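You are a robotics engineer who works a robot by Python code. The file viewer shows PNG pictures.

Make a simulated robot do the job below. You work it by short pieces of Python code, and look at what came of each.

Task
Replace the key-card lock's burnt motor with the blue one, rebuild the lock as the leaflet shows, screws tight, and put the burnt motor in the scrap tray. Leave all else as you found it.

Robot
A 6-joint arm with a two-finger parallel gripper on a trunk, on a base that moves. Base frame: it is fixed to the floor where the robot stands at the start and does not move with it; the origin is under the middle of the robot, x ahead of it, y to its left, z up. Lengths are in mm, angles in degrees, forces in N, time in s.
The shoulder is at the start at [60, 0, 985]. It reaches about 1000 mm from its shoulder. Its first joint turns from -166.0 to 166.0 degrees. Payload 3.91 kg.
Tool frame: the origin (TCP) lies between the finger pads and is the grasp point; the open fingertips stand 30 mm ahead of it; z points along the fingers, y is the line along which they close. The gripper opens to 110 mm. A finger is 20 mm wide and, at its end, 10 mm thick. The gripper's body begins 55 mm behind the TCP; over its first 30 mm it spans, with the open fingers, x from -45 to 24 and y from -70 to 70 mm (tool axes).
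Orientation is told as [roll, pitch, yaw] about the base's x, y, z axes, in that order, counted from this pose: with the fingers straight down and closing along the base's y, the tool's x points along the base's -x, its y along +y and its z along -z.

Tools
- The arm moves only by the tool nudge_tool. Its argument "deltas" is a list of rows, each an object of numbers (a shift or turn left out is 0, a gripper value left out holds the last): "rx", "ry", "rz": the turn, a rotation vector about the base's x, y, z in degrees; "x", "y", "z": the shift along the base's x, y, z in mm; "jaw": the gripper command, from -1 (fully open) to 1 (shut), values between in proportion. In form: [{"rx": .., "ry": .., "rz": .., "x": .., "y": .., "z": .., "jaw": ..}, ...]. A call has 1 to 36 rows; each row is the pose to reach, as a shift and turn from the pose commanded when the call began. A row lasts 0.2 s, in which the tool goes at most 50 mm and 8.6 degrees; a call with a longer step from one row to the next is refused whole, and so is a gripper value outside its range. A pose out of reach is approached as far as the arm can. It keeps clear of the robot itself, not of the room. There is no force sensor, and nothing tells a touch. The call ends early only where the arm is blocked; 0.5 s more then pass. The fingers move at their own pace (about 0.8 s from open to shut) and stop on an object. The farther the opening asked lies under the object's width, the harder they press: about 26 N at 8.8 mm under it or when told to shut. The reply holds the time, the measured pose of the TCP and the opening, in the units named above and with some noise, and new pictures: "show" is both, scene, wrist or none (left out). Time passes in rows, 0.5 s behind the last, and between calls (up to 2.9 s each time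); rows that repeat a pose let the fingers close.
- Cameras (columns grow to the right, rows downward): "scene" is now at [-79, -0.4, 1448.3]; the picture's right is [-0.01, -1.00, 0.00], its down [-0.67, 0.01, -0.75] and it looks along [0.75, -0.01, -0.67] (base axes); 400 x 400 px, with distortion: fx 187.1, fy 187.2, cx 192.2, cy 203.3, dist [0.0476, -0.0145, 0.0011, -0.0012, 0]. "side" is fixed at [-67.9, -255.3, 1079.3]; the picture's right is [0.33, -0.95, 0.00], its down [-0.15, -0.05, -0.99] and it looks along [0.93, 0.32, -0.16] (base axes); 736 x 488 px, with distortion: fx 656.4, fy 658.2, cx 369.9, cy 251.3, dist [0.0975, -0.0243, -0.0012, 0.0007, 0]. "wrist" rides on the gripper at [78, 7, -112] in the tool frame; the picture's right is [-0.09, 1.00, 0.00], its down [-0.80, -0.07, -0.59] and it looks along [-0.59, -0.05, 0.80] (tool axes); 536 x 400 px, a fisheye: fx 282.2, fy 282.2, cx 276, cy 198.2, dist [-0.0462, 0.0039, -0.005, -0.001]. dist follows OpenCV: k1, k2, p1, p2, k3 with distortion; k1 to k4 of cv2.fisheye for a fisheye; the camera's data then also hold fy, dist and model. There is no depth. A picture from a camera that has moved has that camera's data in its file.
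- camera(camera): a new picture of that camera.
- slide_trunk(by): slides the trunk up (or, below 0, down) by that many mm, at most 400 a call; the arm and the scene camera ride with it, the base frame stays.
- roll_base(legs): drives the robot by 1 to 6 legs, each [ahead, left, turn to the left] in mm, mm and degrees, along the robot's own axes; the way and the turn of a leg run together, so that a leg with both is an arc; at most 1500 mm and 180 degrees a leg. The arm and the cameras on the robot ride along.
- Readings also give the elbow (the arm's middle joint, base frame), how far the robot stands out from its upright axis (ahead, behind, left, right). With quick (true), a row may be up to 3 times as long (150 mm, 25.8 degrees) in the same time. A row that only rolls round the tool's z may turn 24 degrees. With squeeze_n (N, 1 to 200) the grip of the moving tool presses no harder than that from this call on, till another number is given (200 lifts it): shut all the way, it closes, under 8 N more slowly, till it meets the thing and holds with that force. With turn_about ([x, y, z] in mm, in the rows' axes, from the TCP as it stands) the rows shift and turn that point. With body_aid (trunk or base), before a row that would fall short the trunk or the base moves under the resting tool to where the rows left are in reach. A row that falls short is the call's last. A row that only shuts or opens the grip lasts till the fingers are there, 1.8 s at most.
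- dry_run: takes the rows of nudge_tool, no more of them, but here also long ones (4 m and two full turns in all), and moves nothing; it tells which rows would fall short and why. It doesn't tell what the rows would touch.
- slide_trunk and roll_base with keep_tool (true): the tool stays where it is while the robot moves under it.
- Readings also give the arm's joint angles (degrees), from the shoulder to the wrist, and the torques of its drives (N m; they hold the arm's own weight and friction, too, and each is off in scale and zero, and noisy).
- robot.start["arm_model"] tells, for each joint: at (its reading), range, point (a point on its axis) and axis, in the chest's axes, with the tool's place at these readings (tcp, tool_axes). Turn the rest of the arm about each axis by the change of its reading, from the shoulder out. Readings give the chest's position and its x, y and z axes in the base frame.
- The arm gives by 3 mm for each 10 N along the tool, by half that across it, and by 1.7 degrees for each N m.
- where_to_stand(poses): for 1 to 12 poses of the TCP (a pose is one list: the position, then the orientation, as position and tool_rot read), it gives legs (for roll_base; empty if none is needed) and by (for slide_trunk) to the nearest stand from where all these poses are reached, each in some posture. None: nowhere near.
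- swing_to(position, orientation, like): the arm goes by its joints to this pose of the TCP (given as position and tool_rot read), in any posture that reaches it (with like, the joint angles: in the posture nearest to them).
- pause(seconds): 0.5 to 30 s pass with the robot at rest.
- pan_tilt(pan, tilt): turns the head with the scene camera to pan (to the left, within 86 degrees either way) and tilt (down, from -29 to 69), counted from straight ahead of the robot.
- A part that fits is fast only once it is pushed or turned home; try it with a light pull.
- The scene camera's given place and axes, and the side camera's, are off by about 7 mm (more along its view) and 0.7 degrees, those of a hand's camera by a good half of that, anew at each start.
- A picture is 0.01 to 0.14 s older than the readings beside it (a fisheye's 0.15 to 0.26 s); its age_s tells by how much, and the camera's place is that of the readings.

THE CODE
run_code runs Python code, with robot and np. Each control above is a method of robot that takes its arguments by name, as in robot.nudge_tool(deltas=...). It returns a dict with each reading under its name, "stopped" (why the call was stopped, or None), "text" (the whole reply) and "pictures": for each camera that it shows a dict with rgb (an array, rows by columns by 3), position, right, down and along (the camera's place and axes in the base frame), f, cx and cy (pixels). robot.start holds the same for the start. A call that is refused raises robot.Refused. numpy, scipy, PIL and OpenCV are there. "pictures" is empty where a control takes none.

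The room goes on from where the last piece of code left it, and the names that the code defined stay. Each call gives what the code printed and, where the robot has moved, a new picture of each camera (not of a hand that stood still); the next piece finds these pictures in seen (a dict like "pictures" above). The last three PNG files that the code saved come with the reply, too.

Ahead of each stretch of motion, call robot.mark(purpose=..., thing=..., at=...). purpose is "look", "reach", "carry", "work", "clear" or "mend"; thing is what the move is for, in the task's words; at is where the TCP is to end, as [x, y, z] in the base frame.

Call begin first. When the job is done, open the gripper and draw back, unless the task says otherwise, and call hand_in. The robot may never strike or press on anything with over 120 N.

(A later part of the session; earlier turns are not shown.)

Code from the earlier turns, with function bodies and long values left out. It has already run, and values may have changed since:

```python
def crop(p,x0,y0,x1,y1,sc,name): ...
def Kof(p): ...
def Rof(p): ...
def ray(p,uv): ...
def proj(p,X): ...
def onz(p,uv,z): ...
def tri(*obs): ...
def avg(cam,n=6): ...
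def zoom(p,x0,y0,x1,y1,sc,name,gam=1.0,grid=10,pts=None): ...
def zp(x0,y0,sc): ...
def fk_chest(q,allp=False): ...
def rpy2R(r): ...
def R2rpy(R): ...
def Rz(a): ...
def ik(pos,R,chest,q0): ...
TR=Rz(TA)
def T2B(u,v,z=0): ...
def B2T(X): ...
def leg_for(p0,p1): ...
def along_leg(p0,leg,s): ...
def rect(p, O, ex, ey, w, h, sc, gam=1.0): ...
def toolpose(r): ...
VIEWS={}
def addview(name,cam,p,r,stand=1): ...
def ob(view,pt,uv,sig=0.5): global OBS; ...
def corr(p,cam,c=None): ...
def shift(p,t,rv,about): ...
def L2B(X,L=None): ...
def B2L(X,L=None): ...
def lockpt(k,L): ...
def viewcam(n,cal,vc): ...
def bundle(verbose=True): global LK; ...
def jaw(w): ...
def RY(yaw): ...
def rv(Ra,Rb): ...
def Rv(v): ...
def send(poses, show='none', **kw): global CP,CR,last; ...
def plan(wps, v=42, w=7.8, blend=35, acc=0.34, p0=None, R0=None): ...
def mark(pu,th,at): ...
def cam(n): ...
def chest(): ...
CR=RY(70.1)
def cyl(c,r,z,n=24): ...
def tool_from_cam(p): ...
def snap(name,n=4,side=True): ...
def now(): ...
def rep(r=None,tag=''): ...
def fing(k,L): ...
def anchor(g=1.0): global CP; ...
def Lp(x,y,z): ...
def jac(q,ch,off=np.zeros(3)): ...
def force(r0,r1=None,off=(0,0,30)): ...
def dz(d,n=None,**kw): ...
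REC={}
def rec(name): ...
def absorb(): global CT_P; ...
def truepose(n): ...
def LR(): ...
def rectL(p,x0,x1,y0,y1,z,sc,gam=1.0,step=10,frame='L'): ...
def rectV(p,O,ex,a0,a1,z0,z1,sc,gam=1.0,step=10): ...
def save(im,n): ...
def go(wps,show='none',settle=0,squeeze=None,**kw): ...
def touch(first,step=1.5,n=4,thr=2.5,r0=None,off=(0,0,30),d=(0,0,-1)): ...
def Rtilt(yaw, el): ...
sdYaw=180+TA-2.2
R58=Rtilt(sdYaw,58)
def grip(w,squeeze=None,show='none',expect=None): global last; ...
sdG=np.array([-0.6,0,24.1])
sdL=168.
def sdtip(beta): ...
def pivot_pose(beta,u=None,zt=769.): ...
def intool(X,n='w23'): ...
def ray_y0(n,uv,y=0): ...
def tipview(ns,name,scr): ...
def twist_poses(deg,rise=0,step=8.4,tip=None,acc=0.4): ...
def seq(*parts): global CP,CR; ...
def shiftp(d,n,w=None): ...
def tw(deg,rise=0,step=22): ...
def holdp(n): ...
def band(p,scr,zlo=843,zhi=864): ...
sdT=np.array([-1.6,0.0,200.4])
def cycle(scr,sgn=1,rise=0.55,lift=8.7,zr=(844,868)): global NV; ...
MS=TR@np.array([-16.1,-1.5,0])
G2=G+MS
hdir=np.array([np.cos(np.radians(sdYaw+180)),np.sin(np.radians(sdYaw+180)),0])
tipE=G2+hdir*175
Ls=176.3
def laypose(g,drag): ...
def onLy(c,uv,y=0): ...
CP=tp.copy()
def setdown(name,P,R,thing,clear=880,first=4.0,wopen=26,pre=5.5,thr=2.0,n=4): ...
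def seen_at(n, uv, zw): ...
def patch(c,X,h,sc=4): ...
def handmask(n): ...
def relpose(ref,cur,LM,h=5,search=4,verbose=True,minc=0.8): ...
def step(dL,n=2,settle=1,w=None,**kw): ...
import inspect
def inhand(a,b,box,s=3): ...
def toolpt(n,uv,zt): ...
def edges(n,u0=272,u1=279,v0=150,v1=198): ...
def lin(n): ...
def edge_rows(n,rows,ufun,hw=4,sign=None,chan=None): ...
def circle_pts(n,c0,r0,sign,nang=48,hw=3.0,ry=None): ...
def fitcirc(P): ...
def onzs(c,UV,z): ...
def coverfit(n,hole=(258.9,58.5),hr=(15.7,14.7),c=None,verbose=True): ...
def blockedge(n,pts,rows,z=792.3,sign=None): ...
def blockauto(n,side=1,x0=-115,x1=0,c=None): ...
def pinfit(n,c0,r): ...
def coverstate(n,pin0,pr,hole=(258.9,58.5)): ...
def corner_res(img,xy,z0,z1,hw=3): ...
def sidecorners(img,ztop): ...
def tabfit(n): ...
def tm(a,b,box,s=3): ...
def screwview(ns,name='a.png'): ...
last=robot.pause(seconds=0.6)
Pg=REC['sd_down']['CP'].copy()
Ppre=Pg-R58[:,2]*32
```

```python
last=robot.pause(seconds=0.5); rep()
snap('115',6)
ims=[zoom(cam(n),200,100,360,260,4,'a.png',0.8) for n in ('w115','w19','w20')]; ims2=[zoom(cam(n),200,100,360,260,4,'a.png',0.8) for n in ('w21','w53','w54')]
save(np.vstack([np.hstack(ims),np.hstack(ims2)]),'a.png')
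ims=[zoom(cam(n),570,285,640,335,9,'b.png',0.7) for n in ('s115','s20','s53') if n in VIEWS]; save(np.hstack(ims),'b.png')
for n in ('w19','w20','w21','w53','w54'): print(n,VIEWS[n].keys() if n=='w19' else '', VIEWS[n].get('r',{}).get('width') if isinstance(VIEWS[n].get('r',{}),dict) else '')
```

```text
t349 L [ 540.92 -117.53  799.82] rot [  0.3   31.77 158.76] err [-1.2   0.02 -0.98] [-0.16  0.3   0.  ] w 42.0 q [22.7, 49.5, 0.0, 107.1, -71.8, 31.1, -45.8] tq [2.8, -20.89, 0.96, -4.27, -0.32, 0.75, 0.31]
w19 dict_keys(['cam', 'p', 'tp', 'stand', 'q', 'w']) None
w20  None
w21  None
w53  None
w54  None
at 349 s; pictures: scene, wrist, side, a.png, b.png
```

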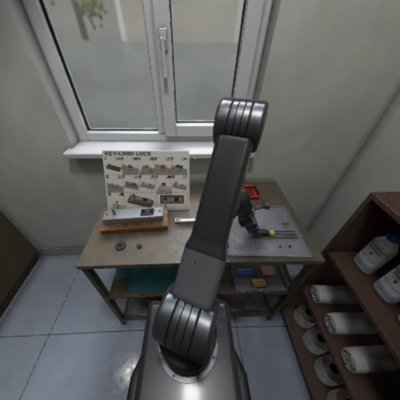

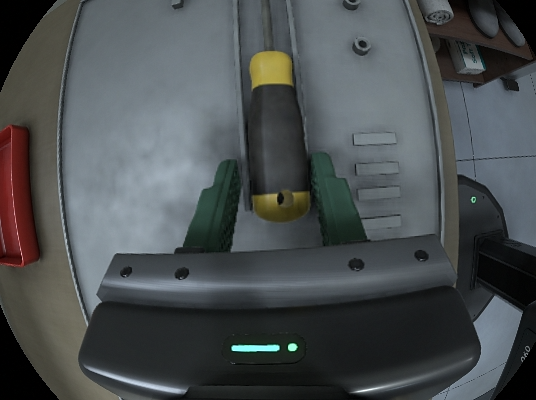

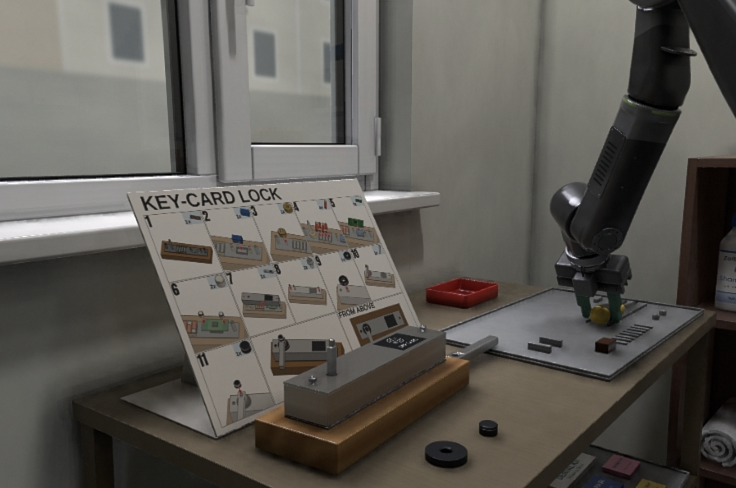

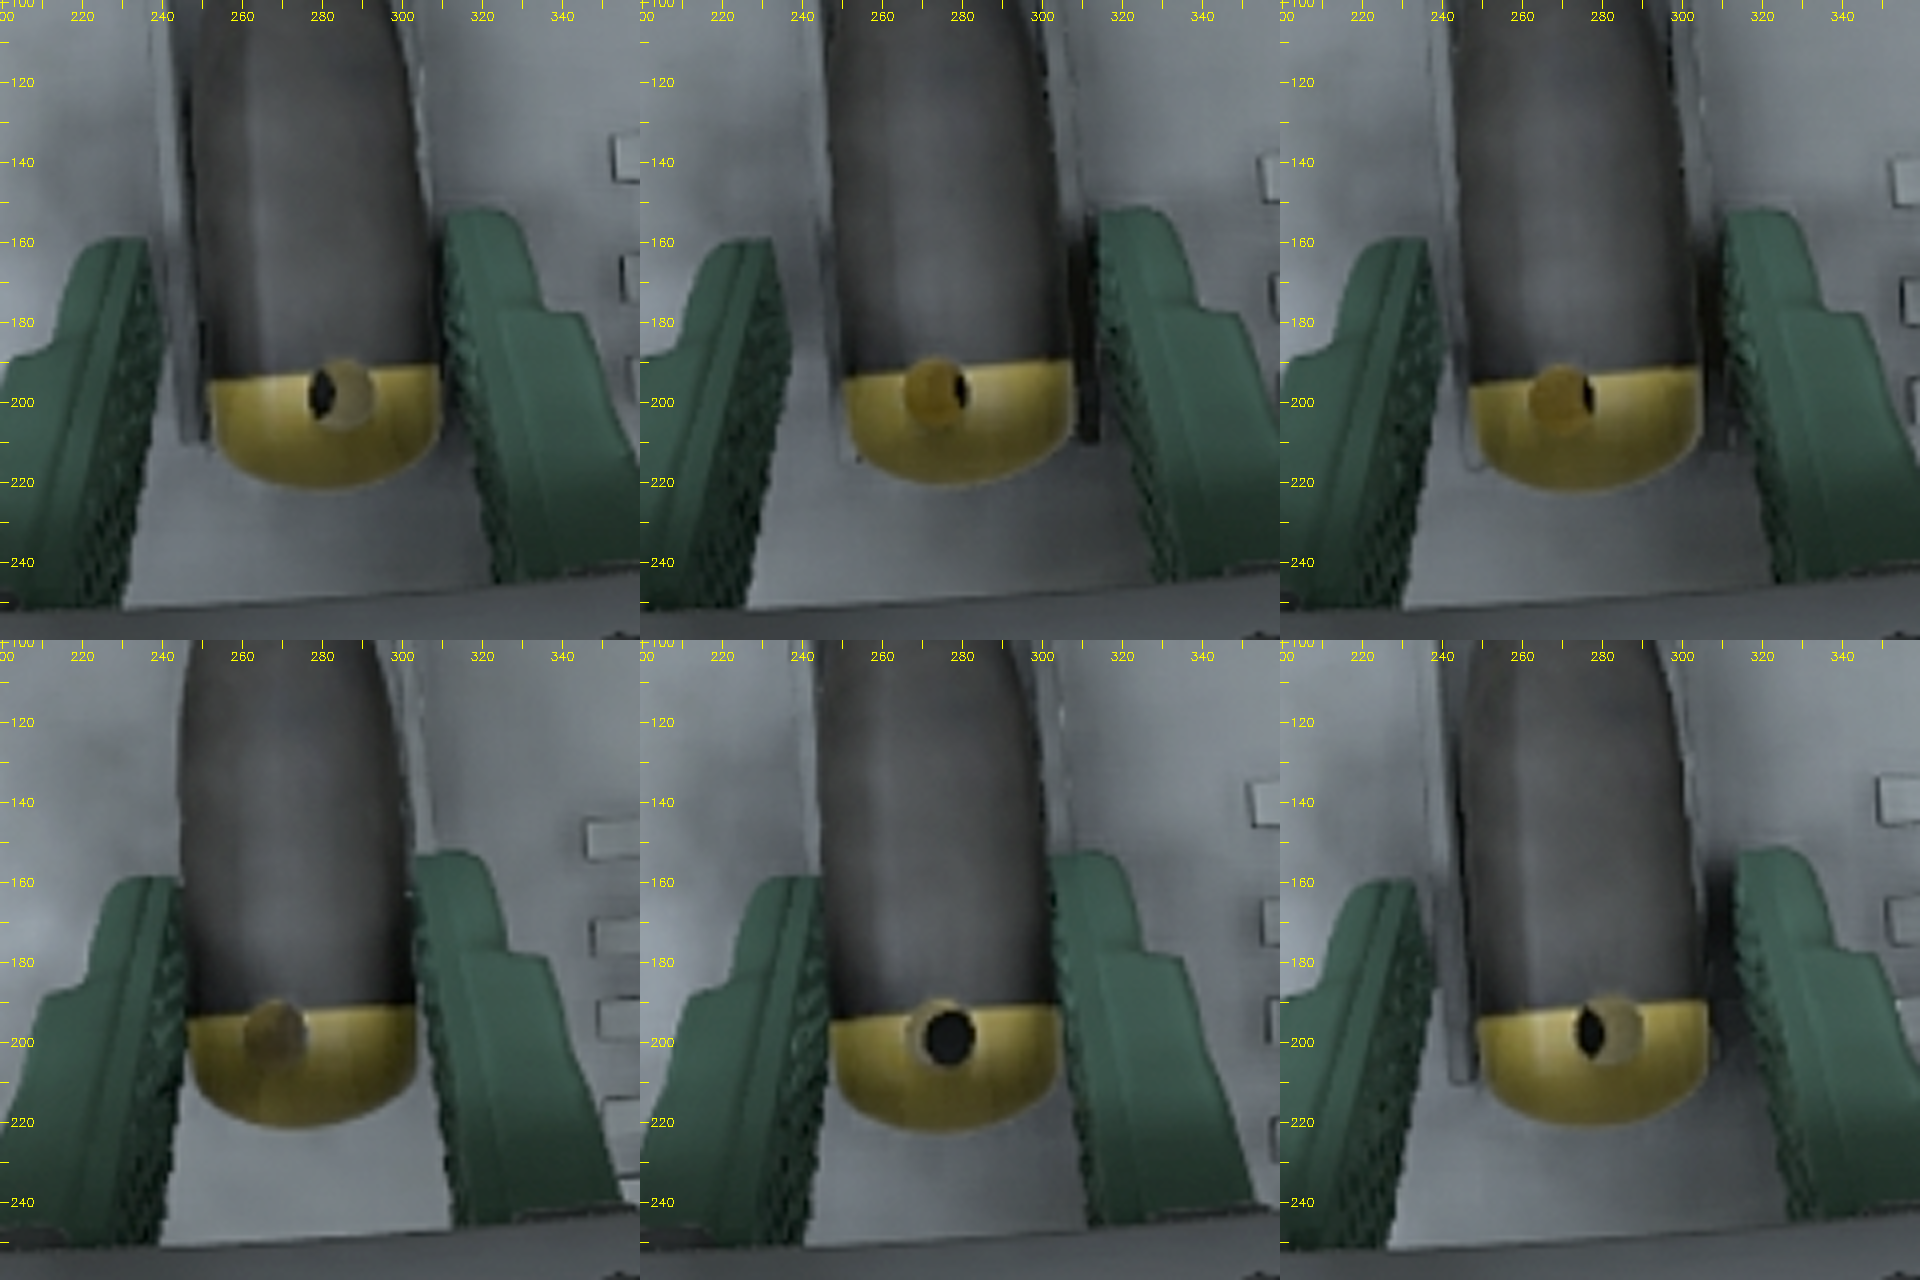

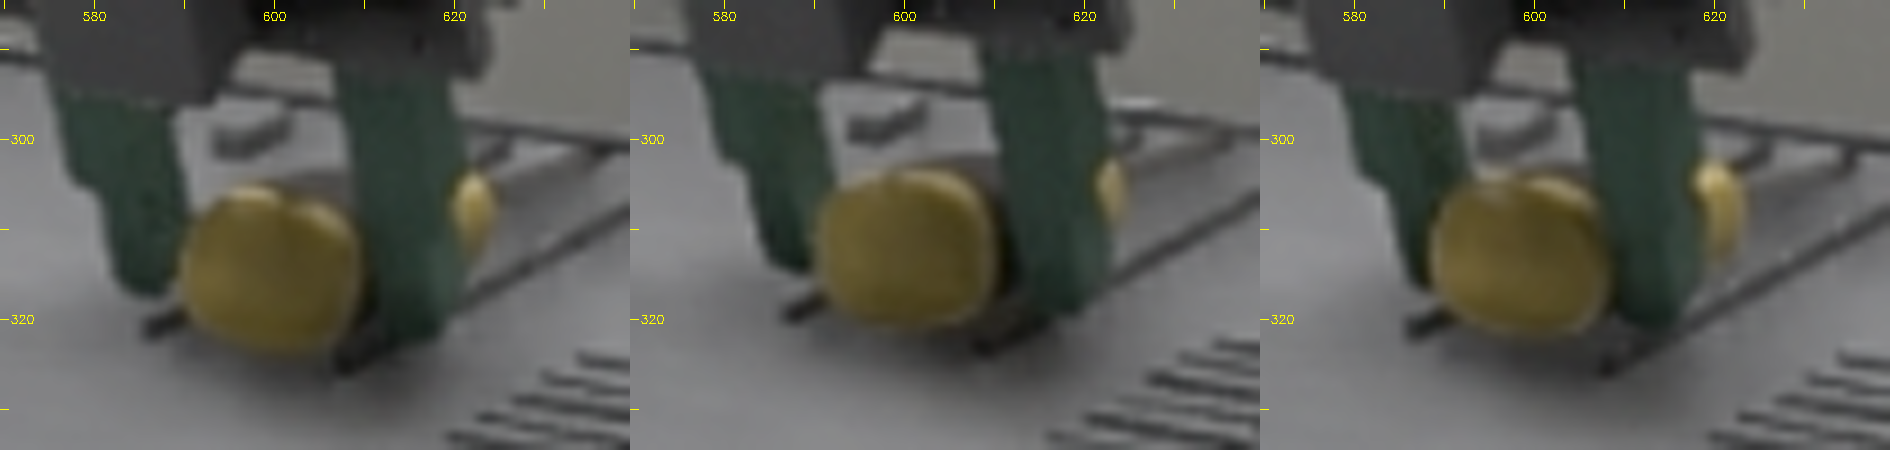

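```python
mark('mend','screwdriver',CP+[0,0,2.5])
grip(46)
send(seq(shiftp(T2B(0,-1.2,2.6)-T2B(0,0,0),1),holdp(1))); rep()
mark('reach','screwdriver',CP)
grip(0,200,expect=32); rec('sd_pick2')
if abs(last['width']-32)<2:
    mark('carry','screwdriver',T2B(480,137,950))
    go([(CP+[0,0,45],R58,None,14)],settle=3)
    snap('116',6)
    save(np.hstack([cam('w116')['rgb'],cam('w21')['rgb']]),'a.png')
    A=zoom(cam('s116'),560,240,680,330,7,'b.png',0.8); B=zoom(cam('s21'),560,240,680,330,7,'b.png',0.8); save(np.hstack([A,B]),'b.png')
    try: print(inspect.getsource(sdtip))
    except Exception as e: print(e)
```

```text
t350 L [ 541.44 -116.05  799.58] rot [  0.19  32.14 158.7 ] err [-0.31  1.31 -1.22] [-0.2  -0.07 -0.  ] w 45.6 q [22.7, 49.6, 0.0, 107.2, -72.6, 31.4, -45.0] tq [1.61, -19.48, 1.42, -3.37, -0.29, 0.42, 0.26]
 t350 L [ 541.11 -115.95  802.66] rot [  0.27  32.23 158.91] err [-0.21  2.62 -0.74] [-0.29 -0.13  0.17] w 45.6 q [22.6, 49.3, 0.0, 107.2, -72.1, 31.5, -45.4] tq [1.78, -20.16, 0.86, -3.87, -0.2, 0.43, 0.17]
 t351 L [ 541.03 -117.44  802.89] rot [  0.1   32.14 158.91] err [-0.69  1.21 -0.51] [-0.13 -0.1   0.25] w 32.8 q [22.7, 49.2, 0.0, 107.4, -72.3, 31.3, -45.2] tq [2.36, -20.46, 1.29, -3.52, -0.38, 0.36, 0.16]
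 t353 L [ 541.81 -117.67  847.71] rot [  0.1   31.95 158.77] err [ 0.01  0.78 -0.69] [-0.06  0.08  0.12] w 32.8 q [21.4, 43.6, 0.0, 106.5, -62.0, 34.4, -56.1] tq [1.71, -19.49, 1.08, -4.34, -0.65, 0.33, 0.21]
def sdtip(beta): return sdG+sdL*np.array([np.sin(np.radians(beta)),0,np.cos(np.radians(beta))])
at 353 s; pictures: scene, wrist, side, a.png, b.png
```

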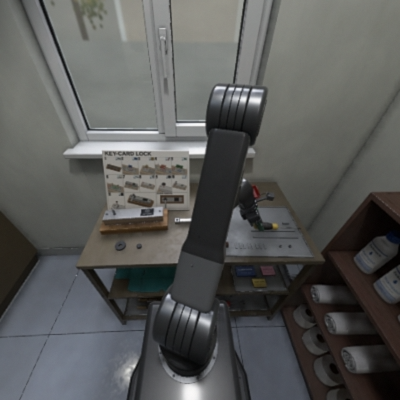

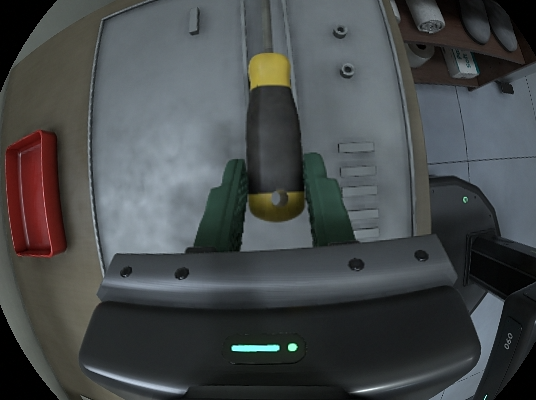

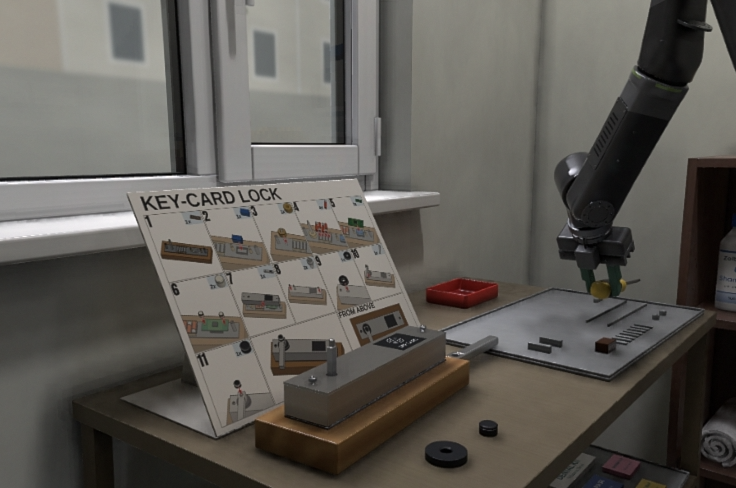

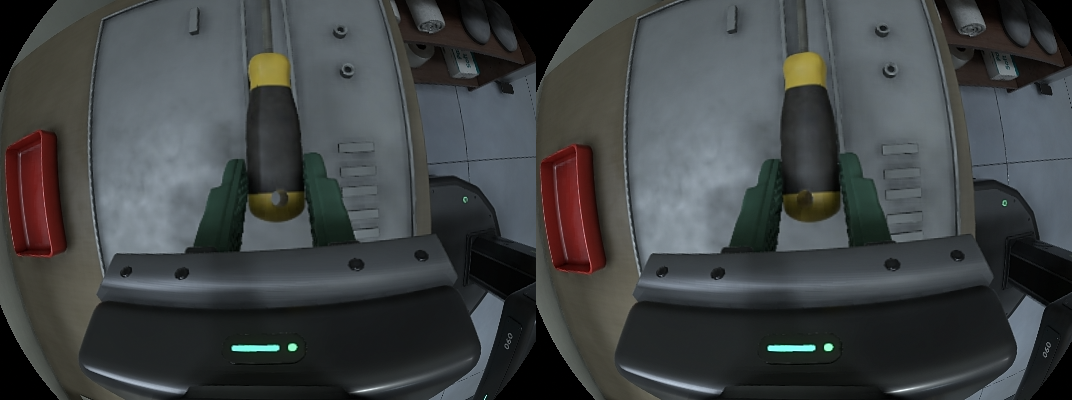

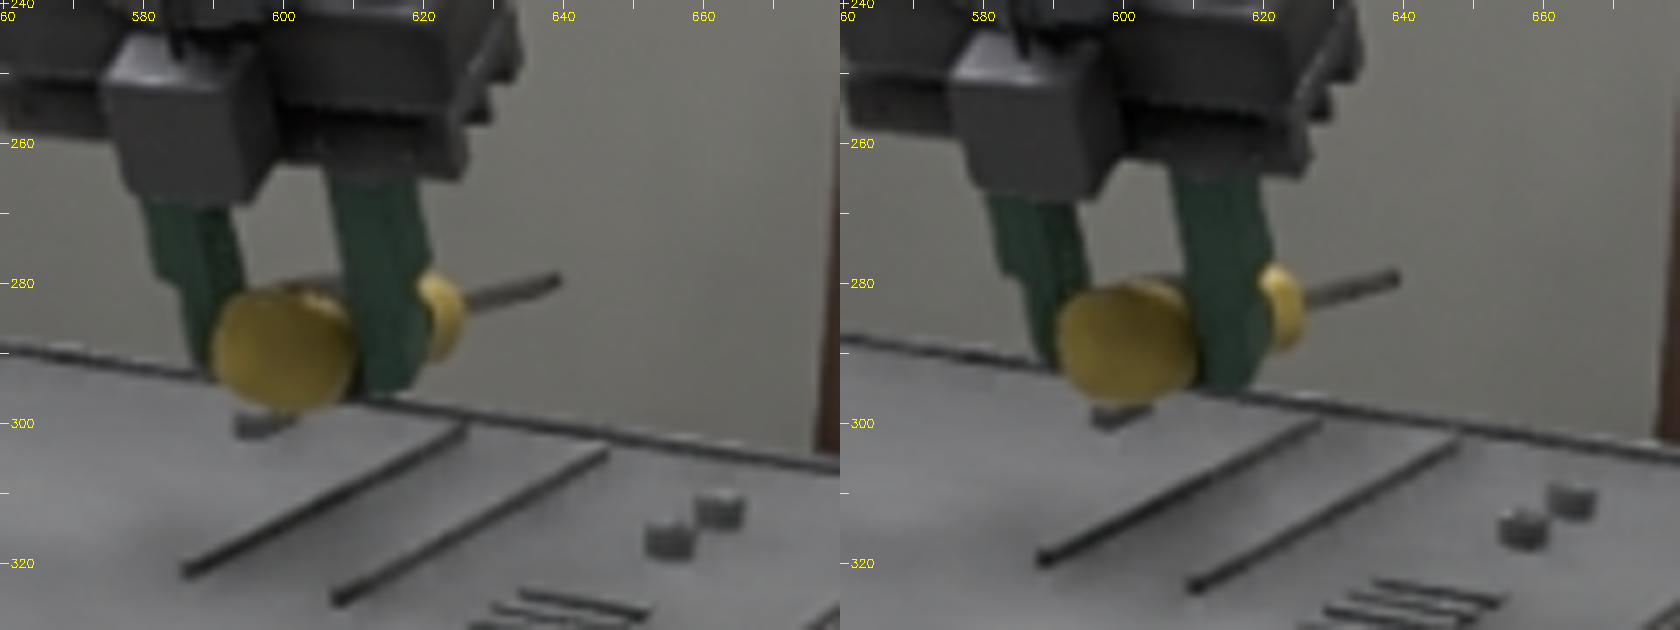

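```python
sdG2=sdG+np.array([-0.53,0,0.85])*1.2
hT=TR@np.array([1,0,0]) if np.shape(TR)==(3,3) else None
def pivpose(tipB,alpha,beta):
    R=Rtilt(sdYaw,90-(alpha-beta)); a=np.radians(alpha)
    G=np.array(tipB)-176.3*(hdir*np.sin(a)-np.array([0,0,1.])*np.cos(a)); return G-R@sdG2,R
q=np.array(last['joint angles'])
for tipT,a,b in (((700,128,830),55,55.5),((560,137,805),32,55.5),((517,137,790),25,55.5),((517,137,770),25,55.5),((525,137,769),12,28),((525,137,769),0,0)):
    P,R=pivpose(T2B(*tipT),a,b); res=ik(P,R,chest(),q); print(B2T(P).round(1),np.round(R2rpy(R),1),res if not isinstance(res,np.ndarray) else res.round(1))
    q=res[0] if isinstance(res,tuple) else res
ribs=[T2B(u,v,z) for u in (525,565) for v in (119,156) for z in (764,774.5)]
zoom(cam('s116'),510,320,580,365,14,'a.png',0.8,grid=5,pts=proj(cam('s116'),ribs))
zoom(cam('w105'),70,0,170,70,10,'b.png',0.8,grid=5,pts=proj(cam('w105'),ribs))
```

```text
[557.1 133.5 956.2] [  0.   -0.5 158.6] (array([  7.07,  26.04,   0.  ,  95.75,   0.5 ,  58.24, -95.85]), np.float64(1.986352632668394e-13))
[477.8 140.2 977.1] [  0.  -23.5 158.6] (array([   7.91,   25.52,    0.  ,   90.96,   25.16,   68.31, -106.85]), np.float64(1.2237008488012459e-13))
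[456.4 139.3 970.8] [  0.  -30.5 158.6] (array([   8.6 ,   26.81,    0.  ,   91.28,   32.46,   69.45, -110.82]), np.float64(1.2340359571520053e-12))
[456.4 139.3 950.8] [  0.  -30.5 158.6] (array([   8.65,   28.73,    0.  ,   92.36,   33.1 ,   66.95, -112.62]), np.float64(3.5173826515764955e-13))
[496.5 138.1 965.3] [  0.  -16.  158.6] (array([   6.64,   25.63,    0.  ,   92.76,   17.68,   64.16, -103.27]), np.float64(5.756103593085499e-14))
[526.2 137.  970.4] [  0.    0.  158.6] (array([  2.59,  24.28,   0.  ,  95.61,  -0.09,  60.09, -91.06]), np.float64(2.143618260702788e-13))
at 353 s; pictures: a.png, b.png
```

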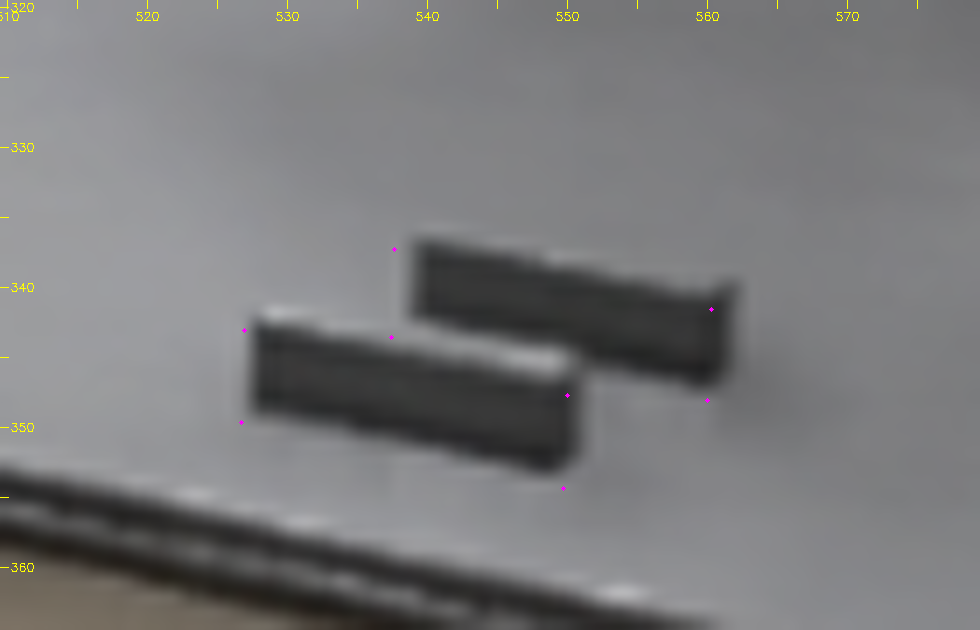

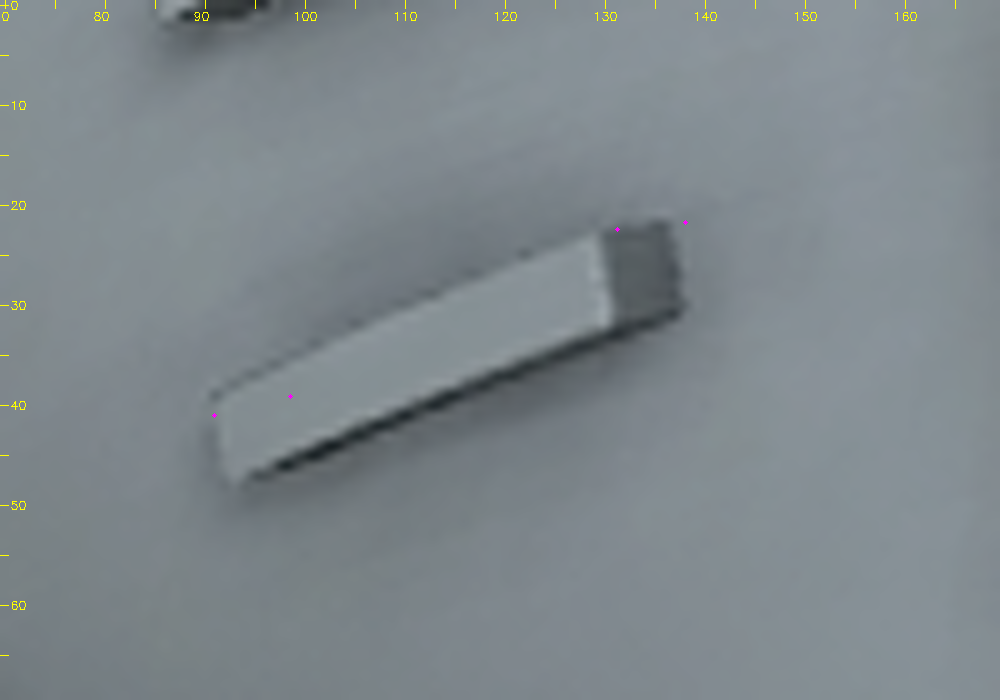

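```python
Pa,Ra=pivpose(T2B(515,137,779),25,55.5)
mark('carry','screwdriver',Pa)
W=[pivpose(T2B(850,124,845),72,55.5),pivpose(T2B(700,130,835),52,55.5),pivpose(T2B(560,137,808),30,55.5),pivpose(T2B(516,137,795),25,55.5)]
go([(W[0][0],W[0][1],None,35),(W[1][0],W[1][1],None,40),(W[2][0],W[2][1],None,35),(W[3][0],W[3][1],None,16),(Pa,Ra,None,8)],blend=14,settle=3)
snap('117',8)
tp=T2B(515,137,779); Gp=Pa+Ra@sdG2
zoom(cam('s117'),490,270,580,365,10,'a.png',0.8,grid=5,pts=proj(cam('s117'),ribs+[tp,tp+(Gp-tp)*0.3,tp+(Gp-tp)*0.55]))
```

```text
t357 L [256.08 -79.06 960.41] rot [ -0.09 -30.3  158.75] err [0.16 1.15 0.61] [ 0.   -0.21  0.11] w 33.0 q [8.3, 27.6, 0.0, 91.8, 32.8, 68.0, -111.5] tq [2.09, -16.75, 1.27, -7.71, -0.24, 0.16, 0.17]
at 357 s; pictures: scene, wrist, side, a.png
```

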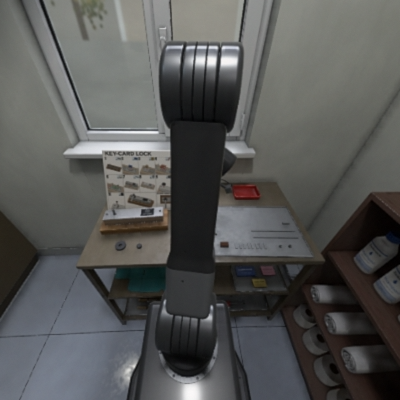

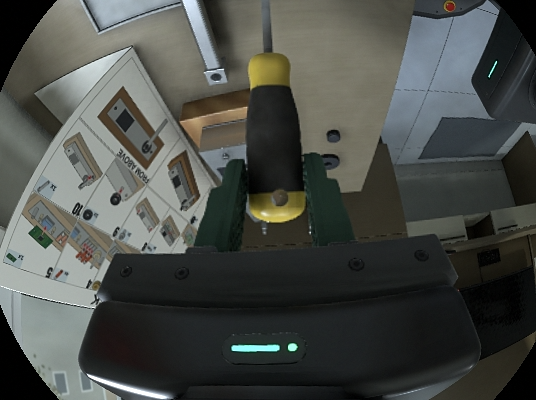

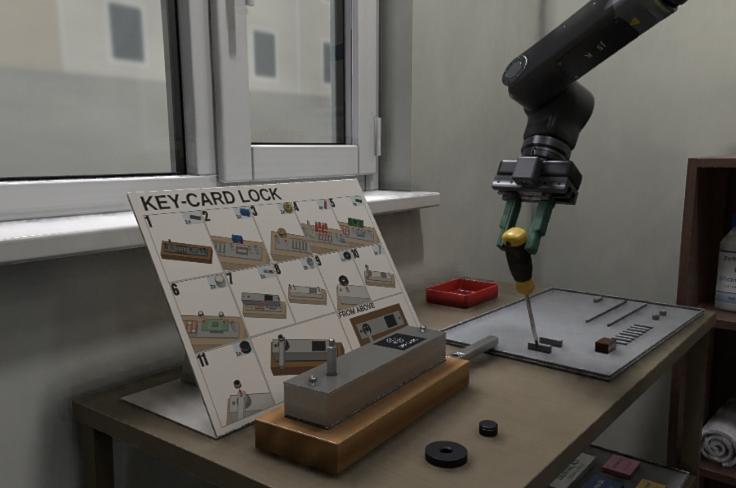

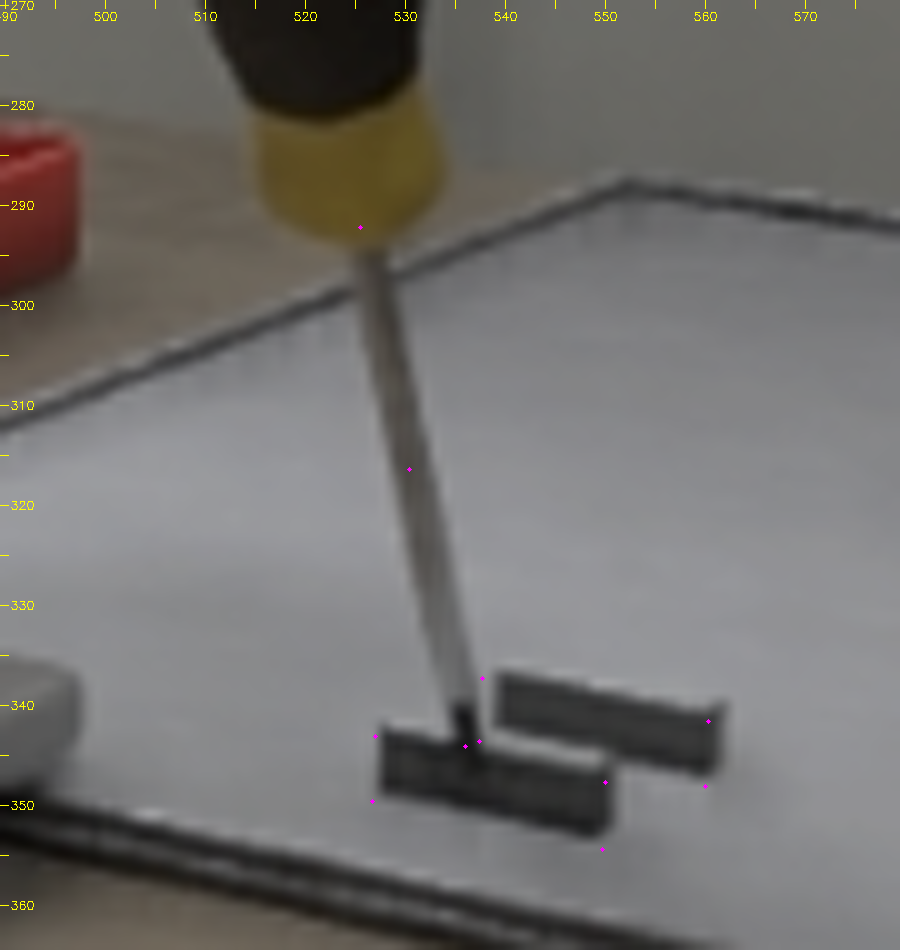

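```python
def enh(p,x0,y0,x1,y1,sc,lo,hi,pts=None):
    im=np.clip((p['rgb'].astype(float)-lo)/(hi-lo),0,1)*255
    return zoom(im.astype(np.uint8),x0,y0,x1,y1,sc,'t.png',1.0,grid=5,pts=pts)
A=enh(cam('s117'),522,330,556,358,26,15,110,proj(cam('s117'),ribs+[tp]))
p25,R25=truepose('w25'); t25=p25+R25@sdT; print(B2T(t25)); u,v=proj(cam('s25'),t25).astype(int)
B=enh(cam('s25'),u-17,v-16,u+17,v+12,26,15,150,proj(cam('s25'),[t25]))
save(np.hstack([A,B]),'a.png')
print(inhand('w116','w117',(250,52,290,92)),inhand('w21','w117',(250,52,290,92)),inhand('w21','w117',(250,188,302,222)))
```

```text
[575.36 142.5  764.67]
(-3.0, 0.375, 0.7667044997215271) (-3.0, 0.625, 0.7719769477844238) (-1.0, -3.0, 0.113307423889637)
at 357 s; pictures: t.png, a.png
```

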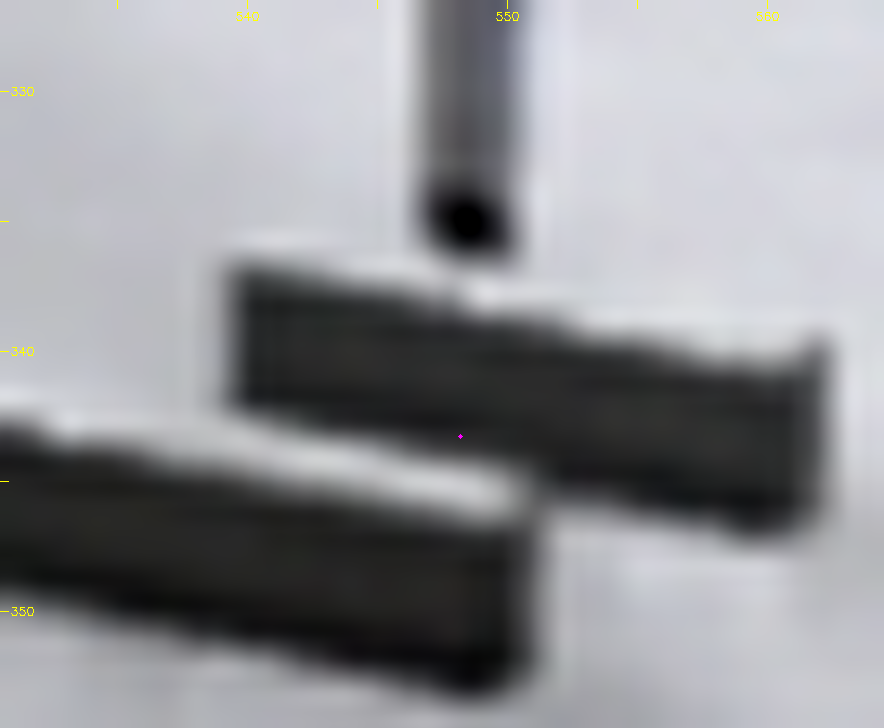

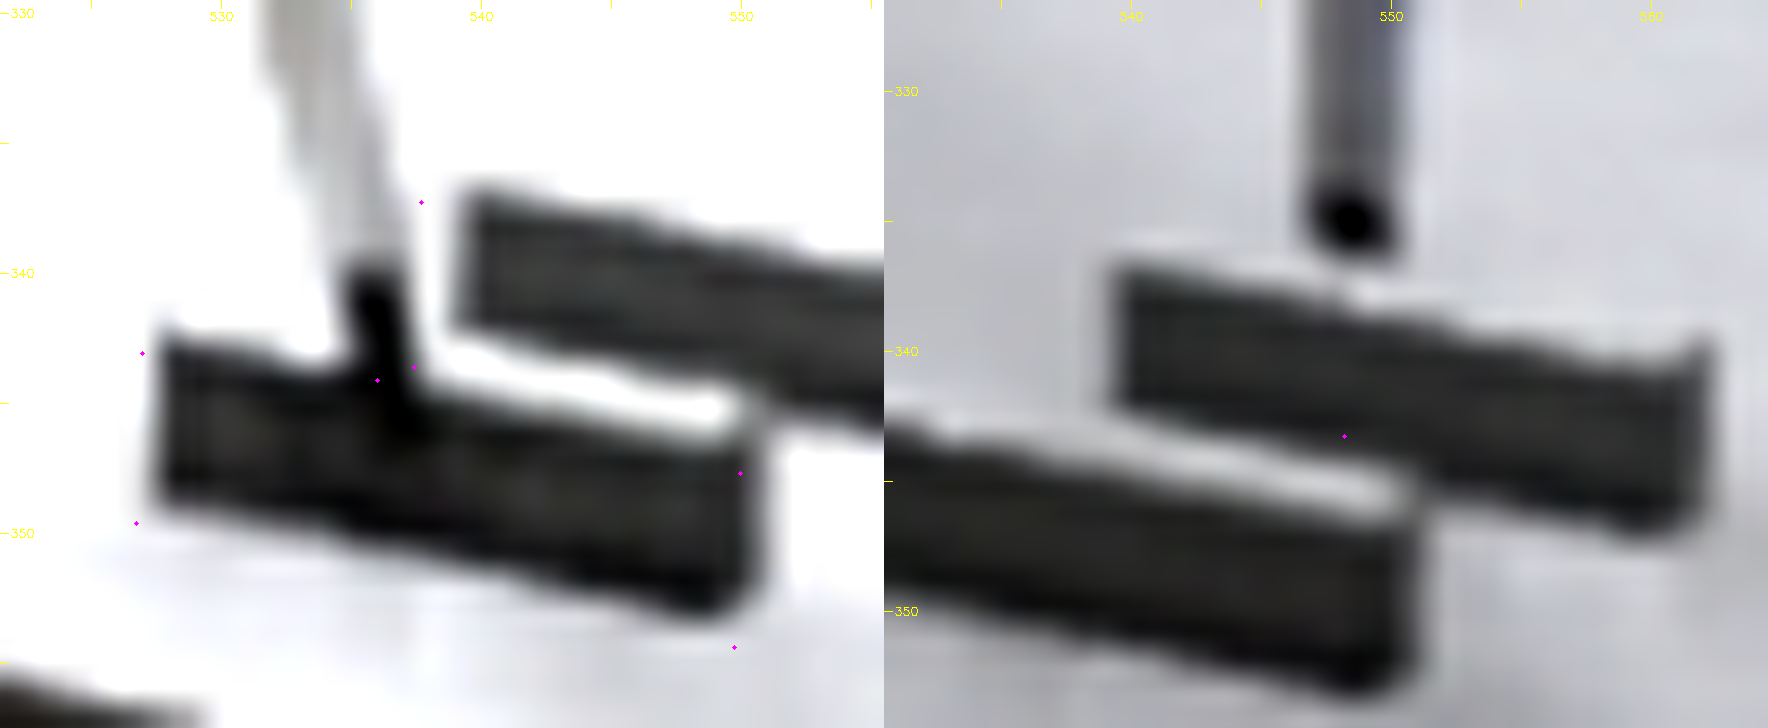

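```python
print('sdL',sdL)
def pivpose(tipB,alpha,beta,L=176.3):
    R=Rtilt(sdYaw,90-(alpha-beta)); a=np.radians(alpha)
    G=np.array(tipB)-L*(hdir*np.sin(a)-np.array([0,0,1.])*np.cos(a)); return G-R@sdG2,R
def bandpos(n,Gp,alpha):
    c=cam(n); g=c['rgb'].astype(float).mean(2); a=np.radians(alpha); d=hdir*np.sin(a)-np.array([0,0,1.])*np.cos(a)
    return proj(c,[Gp+d*s for s in (120,161,176.3)])
r0=last
mark('work','screwdriver',pivpose(T2B(523,137,769),0,0)[0])
P0,_=pivpose(T2B(519,137,769),25,55.5,183)
rows=[((CP+P0)/2,CR,None),(P0,CR,None)]
for t in (0.05,0.13,0.22,0.30,0.35):
    rows.append((*pivpose(T2B(523,137,769),25*(1-t),55.5*(1-t),183-5*t),None))
send(rows+[rows[-1]]*2,squeeze_n=8); rep(); print('F',force(r0,off=sdtip(36)))
snap('118',8); t=0.35
tp=T2B(523,137,769)
A=enh(cam('s118'),512,310,562,360,18,15,150,proj(cam('s118'),ribs+[tp])); save(A,'a.png')
```

```text
sdL 168.0
 t358 L [284.21 -81.2  965.85] rot [  0.15 -19.77 158.68] err [ 0.87  1.46 -0.37] [-0.15 -0.    0.13] w 33.0 q [6.6, 25.7, 0.0, 92.1, 21.6, 65.6, -104.8] tq [2.27, -15.97, 1.29, -8.52, -0.38, 0.12, 0.15]
F [-0.53 -0.21  0.78]
at 359 s; pictures: scene, wrist, side, t.png, a.png
```

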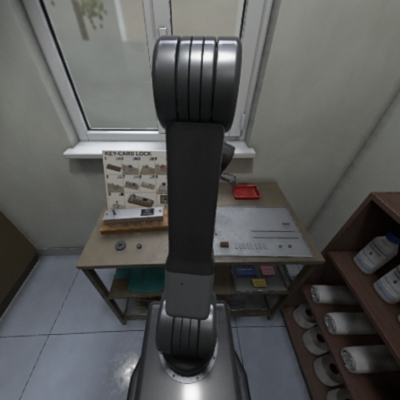

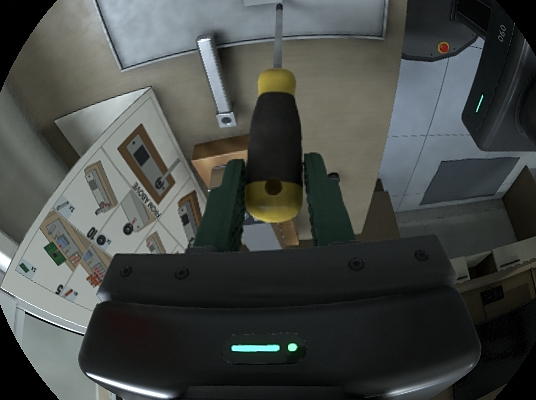

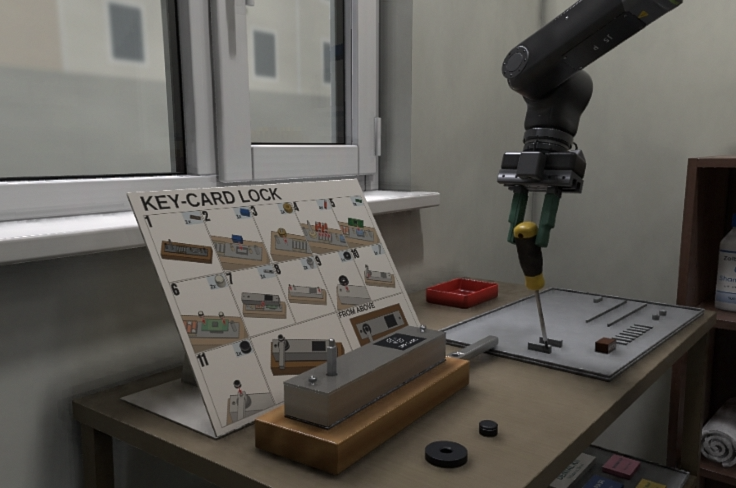

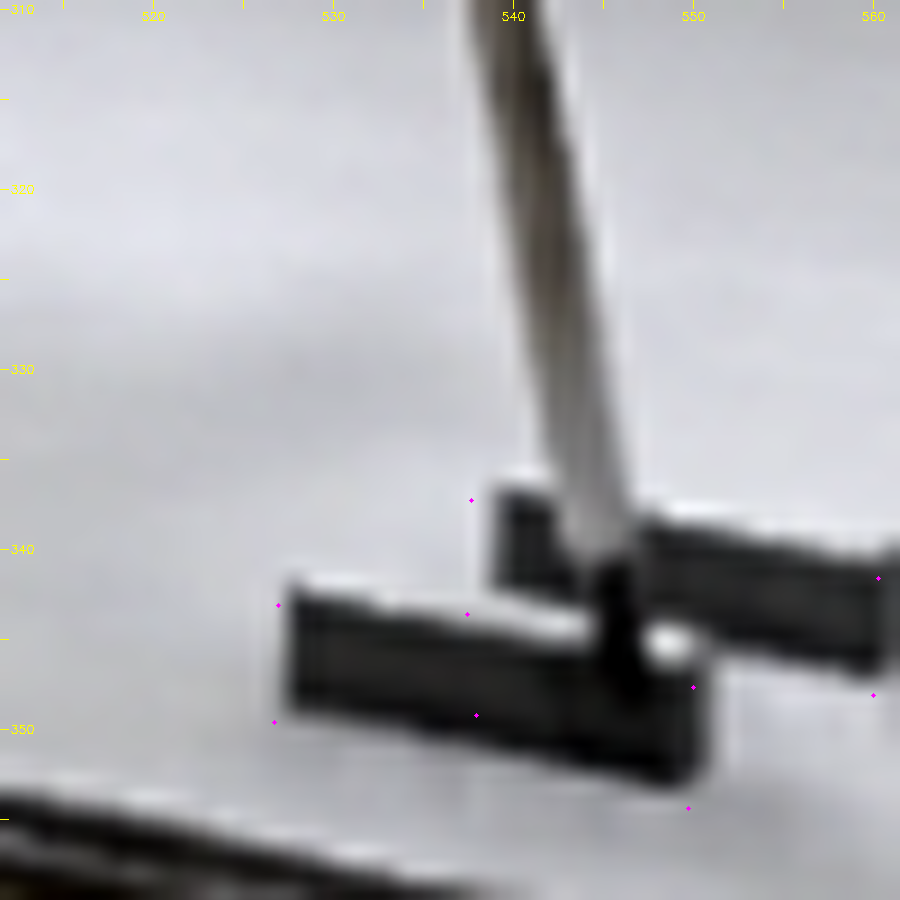

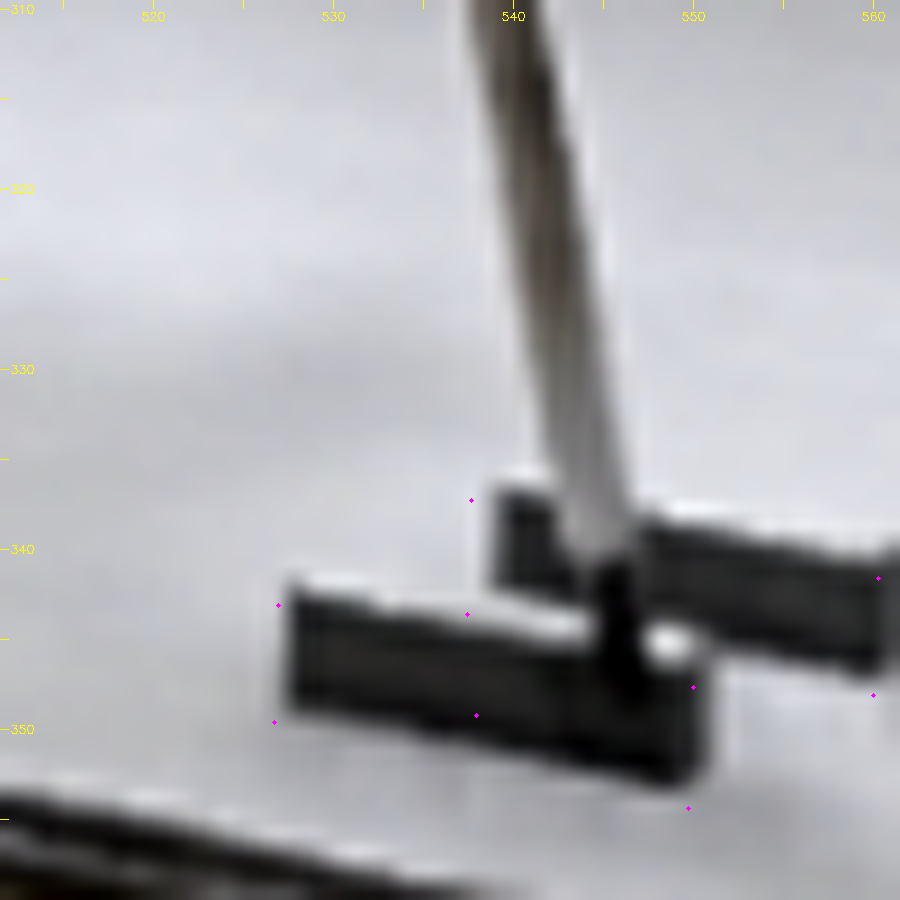

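```python
p,R=truepose('w118')
def ray(c,uv):
    a=onz(c,uv,700.); d=a-c['position']; return c['position'],d/np.linalg.norm(d)
def tri2(obs):
    A=np.zeros((3,3)); b=np.zeros(3)
    for c,uv,w in obs:
        o,d=ray(c,uv); M=(np.eye(3)-np.outer(d,d))*w; A+=M; b+=M@o
    X=np.linalg.solve(A,b); return X,[np.round(proj(c,X)-uv,2) for c,uv,w in obs]
A=zoom(cam('w118'),255,0,305,40,18,'a.png',0.9,grid=5,pts=proj(cam('w118'),ribs))
B=zoom(cam('w118'),220,0,330,240,4,'b.png',0.8,pts=proj(cam('w118'),[p+R@(sdG2+s*np.array([np.sin(np.radians(36)),0,np.cos(np.radians(36))])) for s in (-40,0,40,80,120,176)]))
X,e=tri2([(cam('w118'),(279.7,10),1),(cam('s118'),(545.4-0.7,340.7+1),0.3)]); print('band',B2T(X),R.T@(X-p),e)
```

```text
Traceback (most recent call last):
  File "code130", line 3, in ray
    a=onz(c,uv,700.); d=a-c['position']; return c['position'],d/np.linalg.norm(d)
  File "code2", line 32, in onz
    d=ray(p,uv); t=(z-p['position'][2])/d[...,2]
  File "code130", line 3, in ray
    a=onz(c,uv,700.); d=a-c['position']; return c['position'],d/np.linalg.norm(d)
  File "code2", line 32, in onz
    d=ray(p,uv); t=(z-p['position'][2])/d[...,2]
RecursionError: maximum recursion depth exceeded
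at 359 s; pictures: a.png, b.png
```

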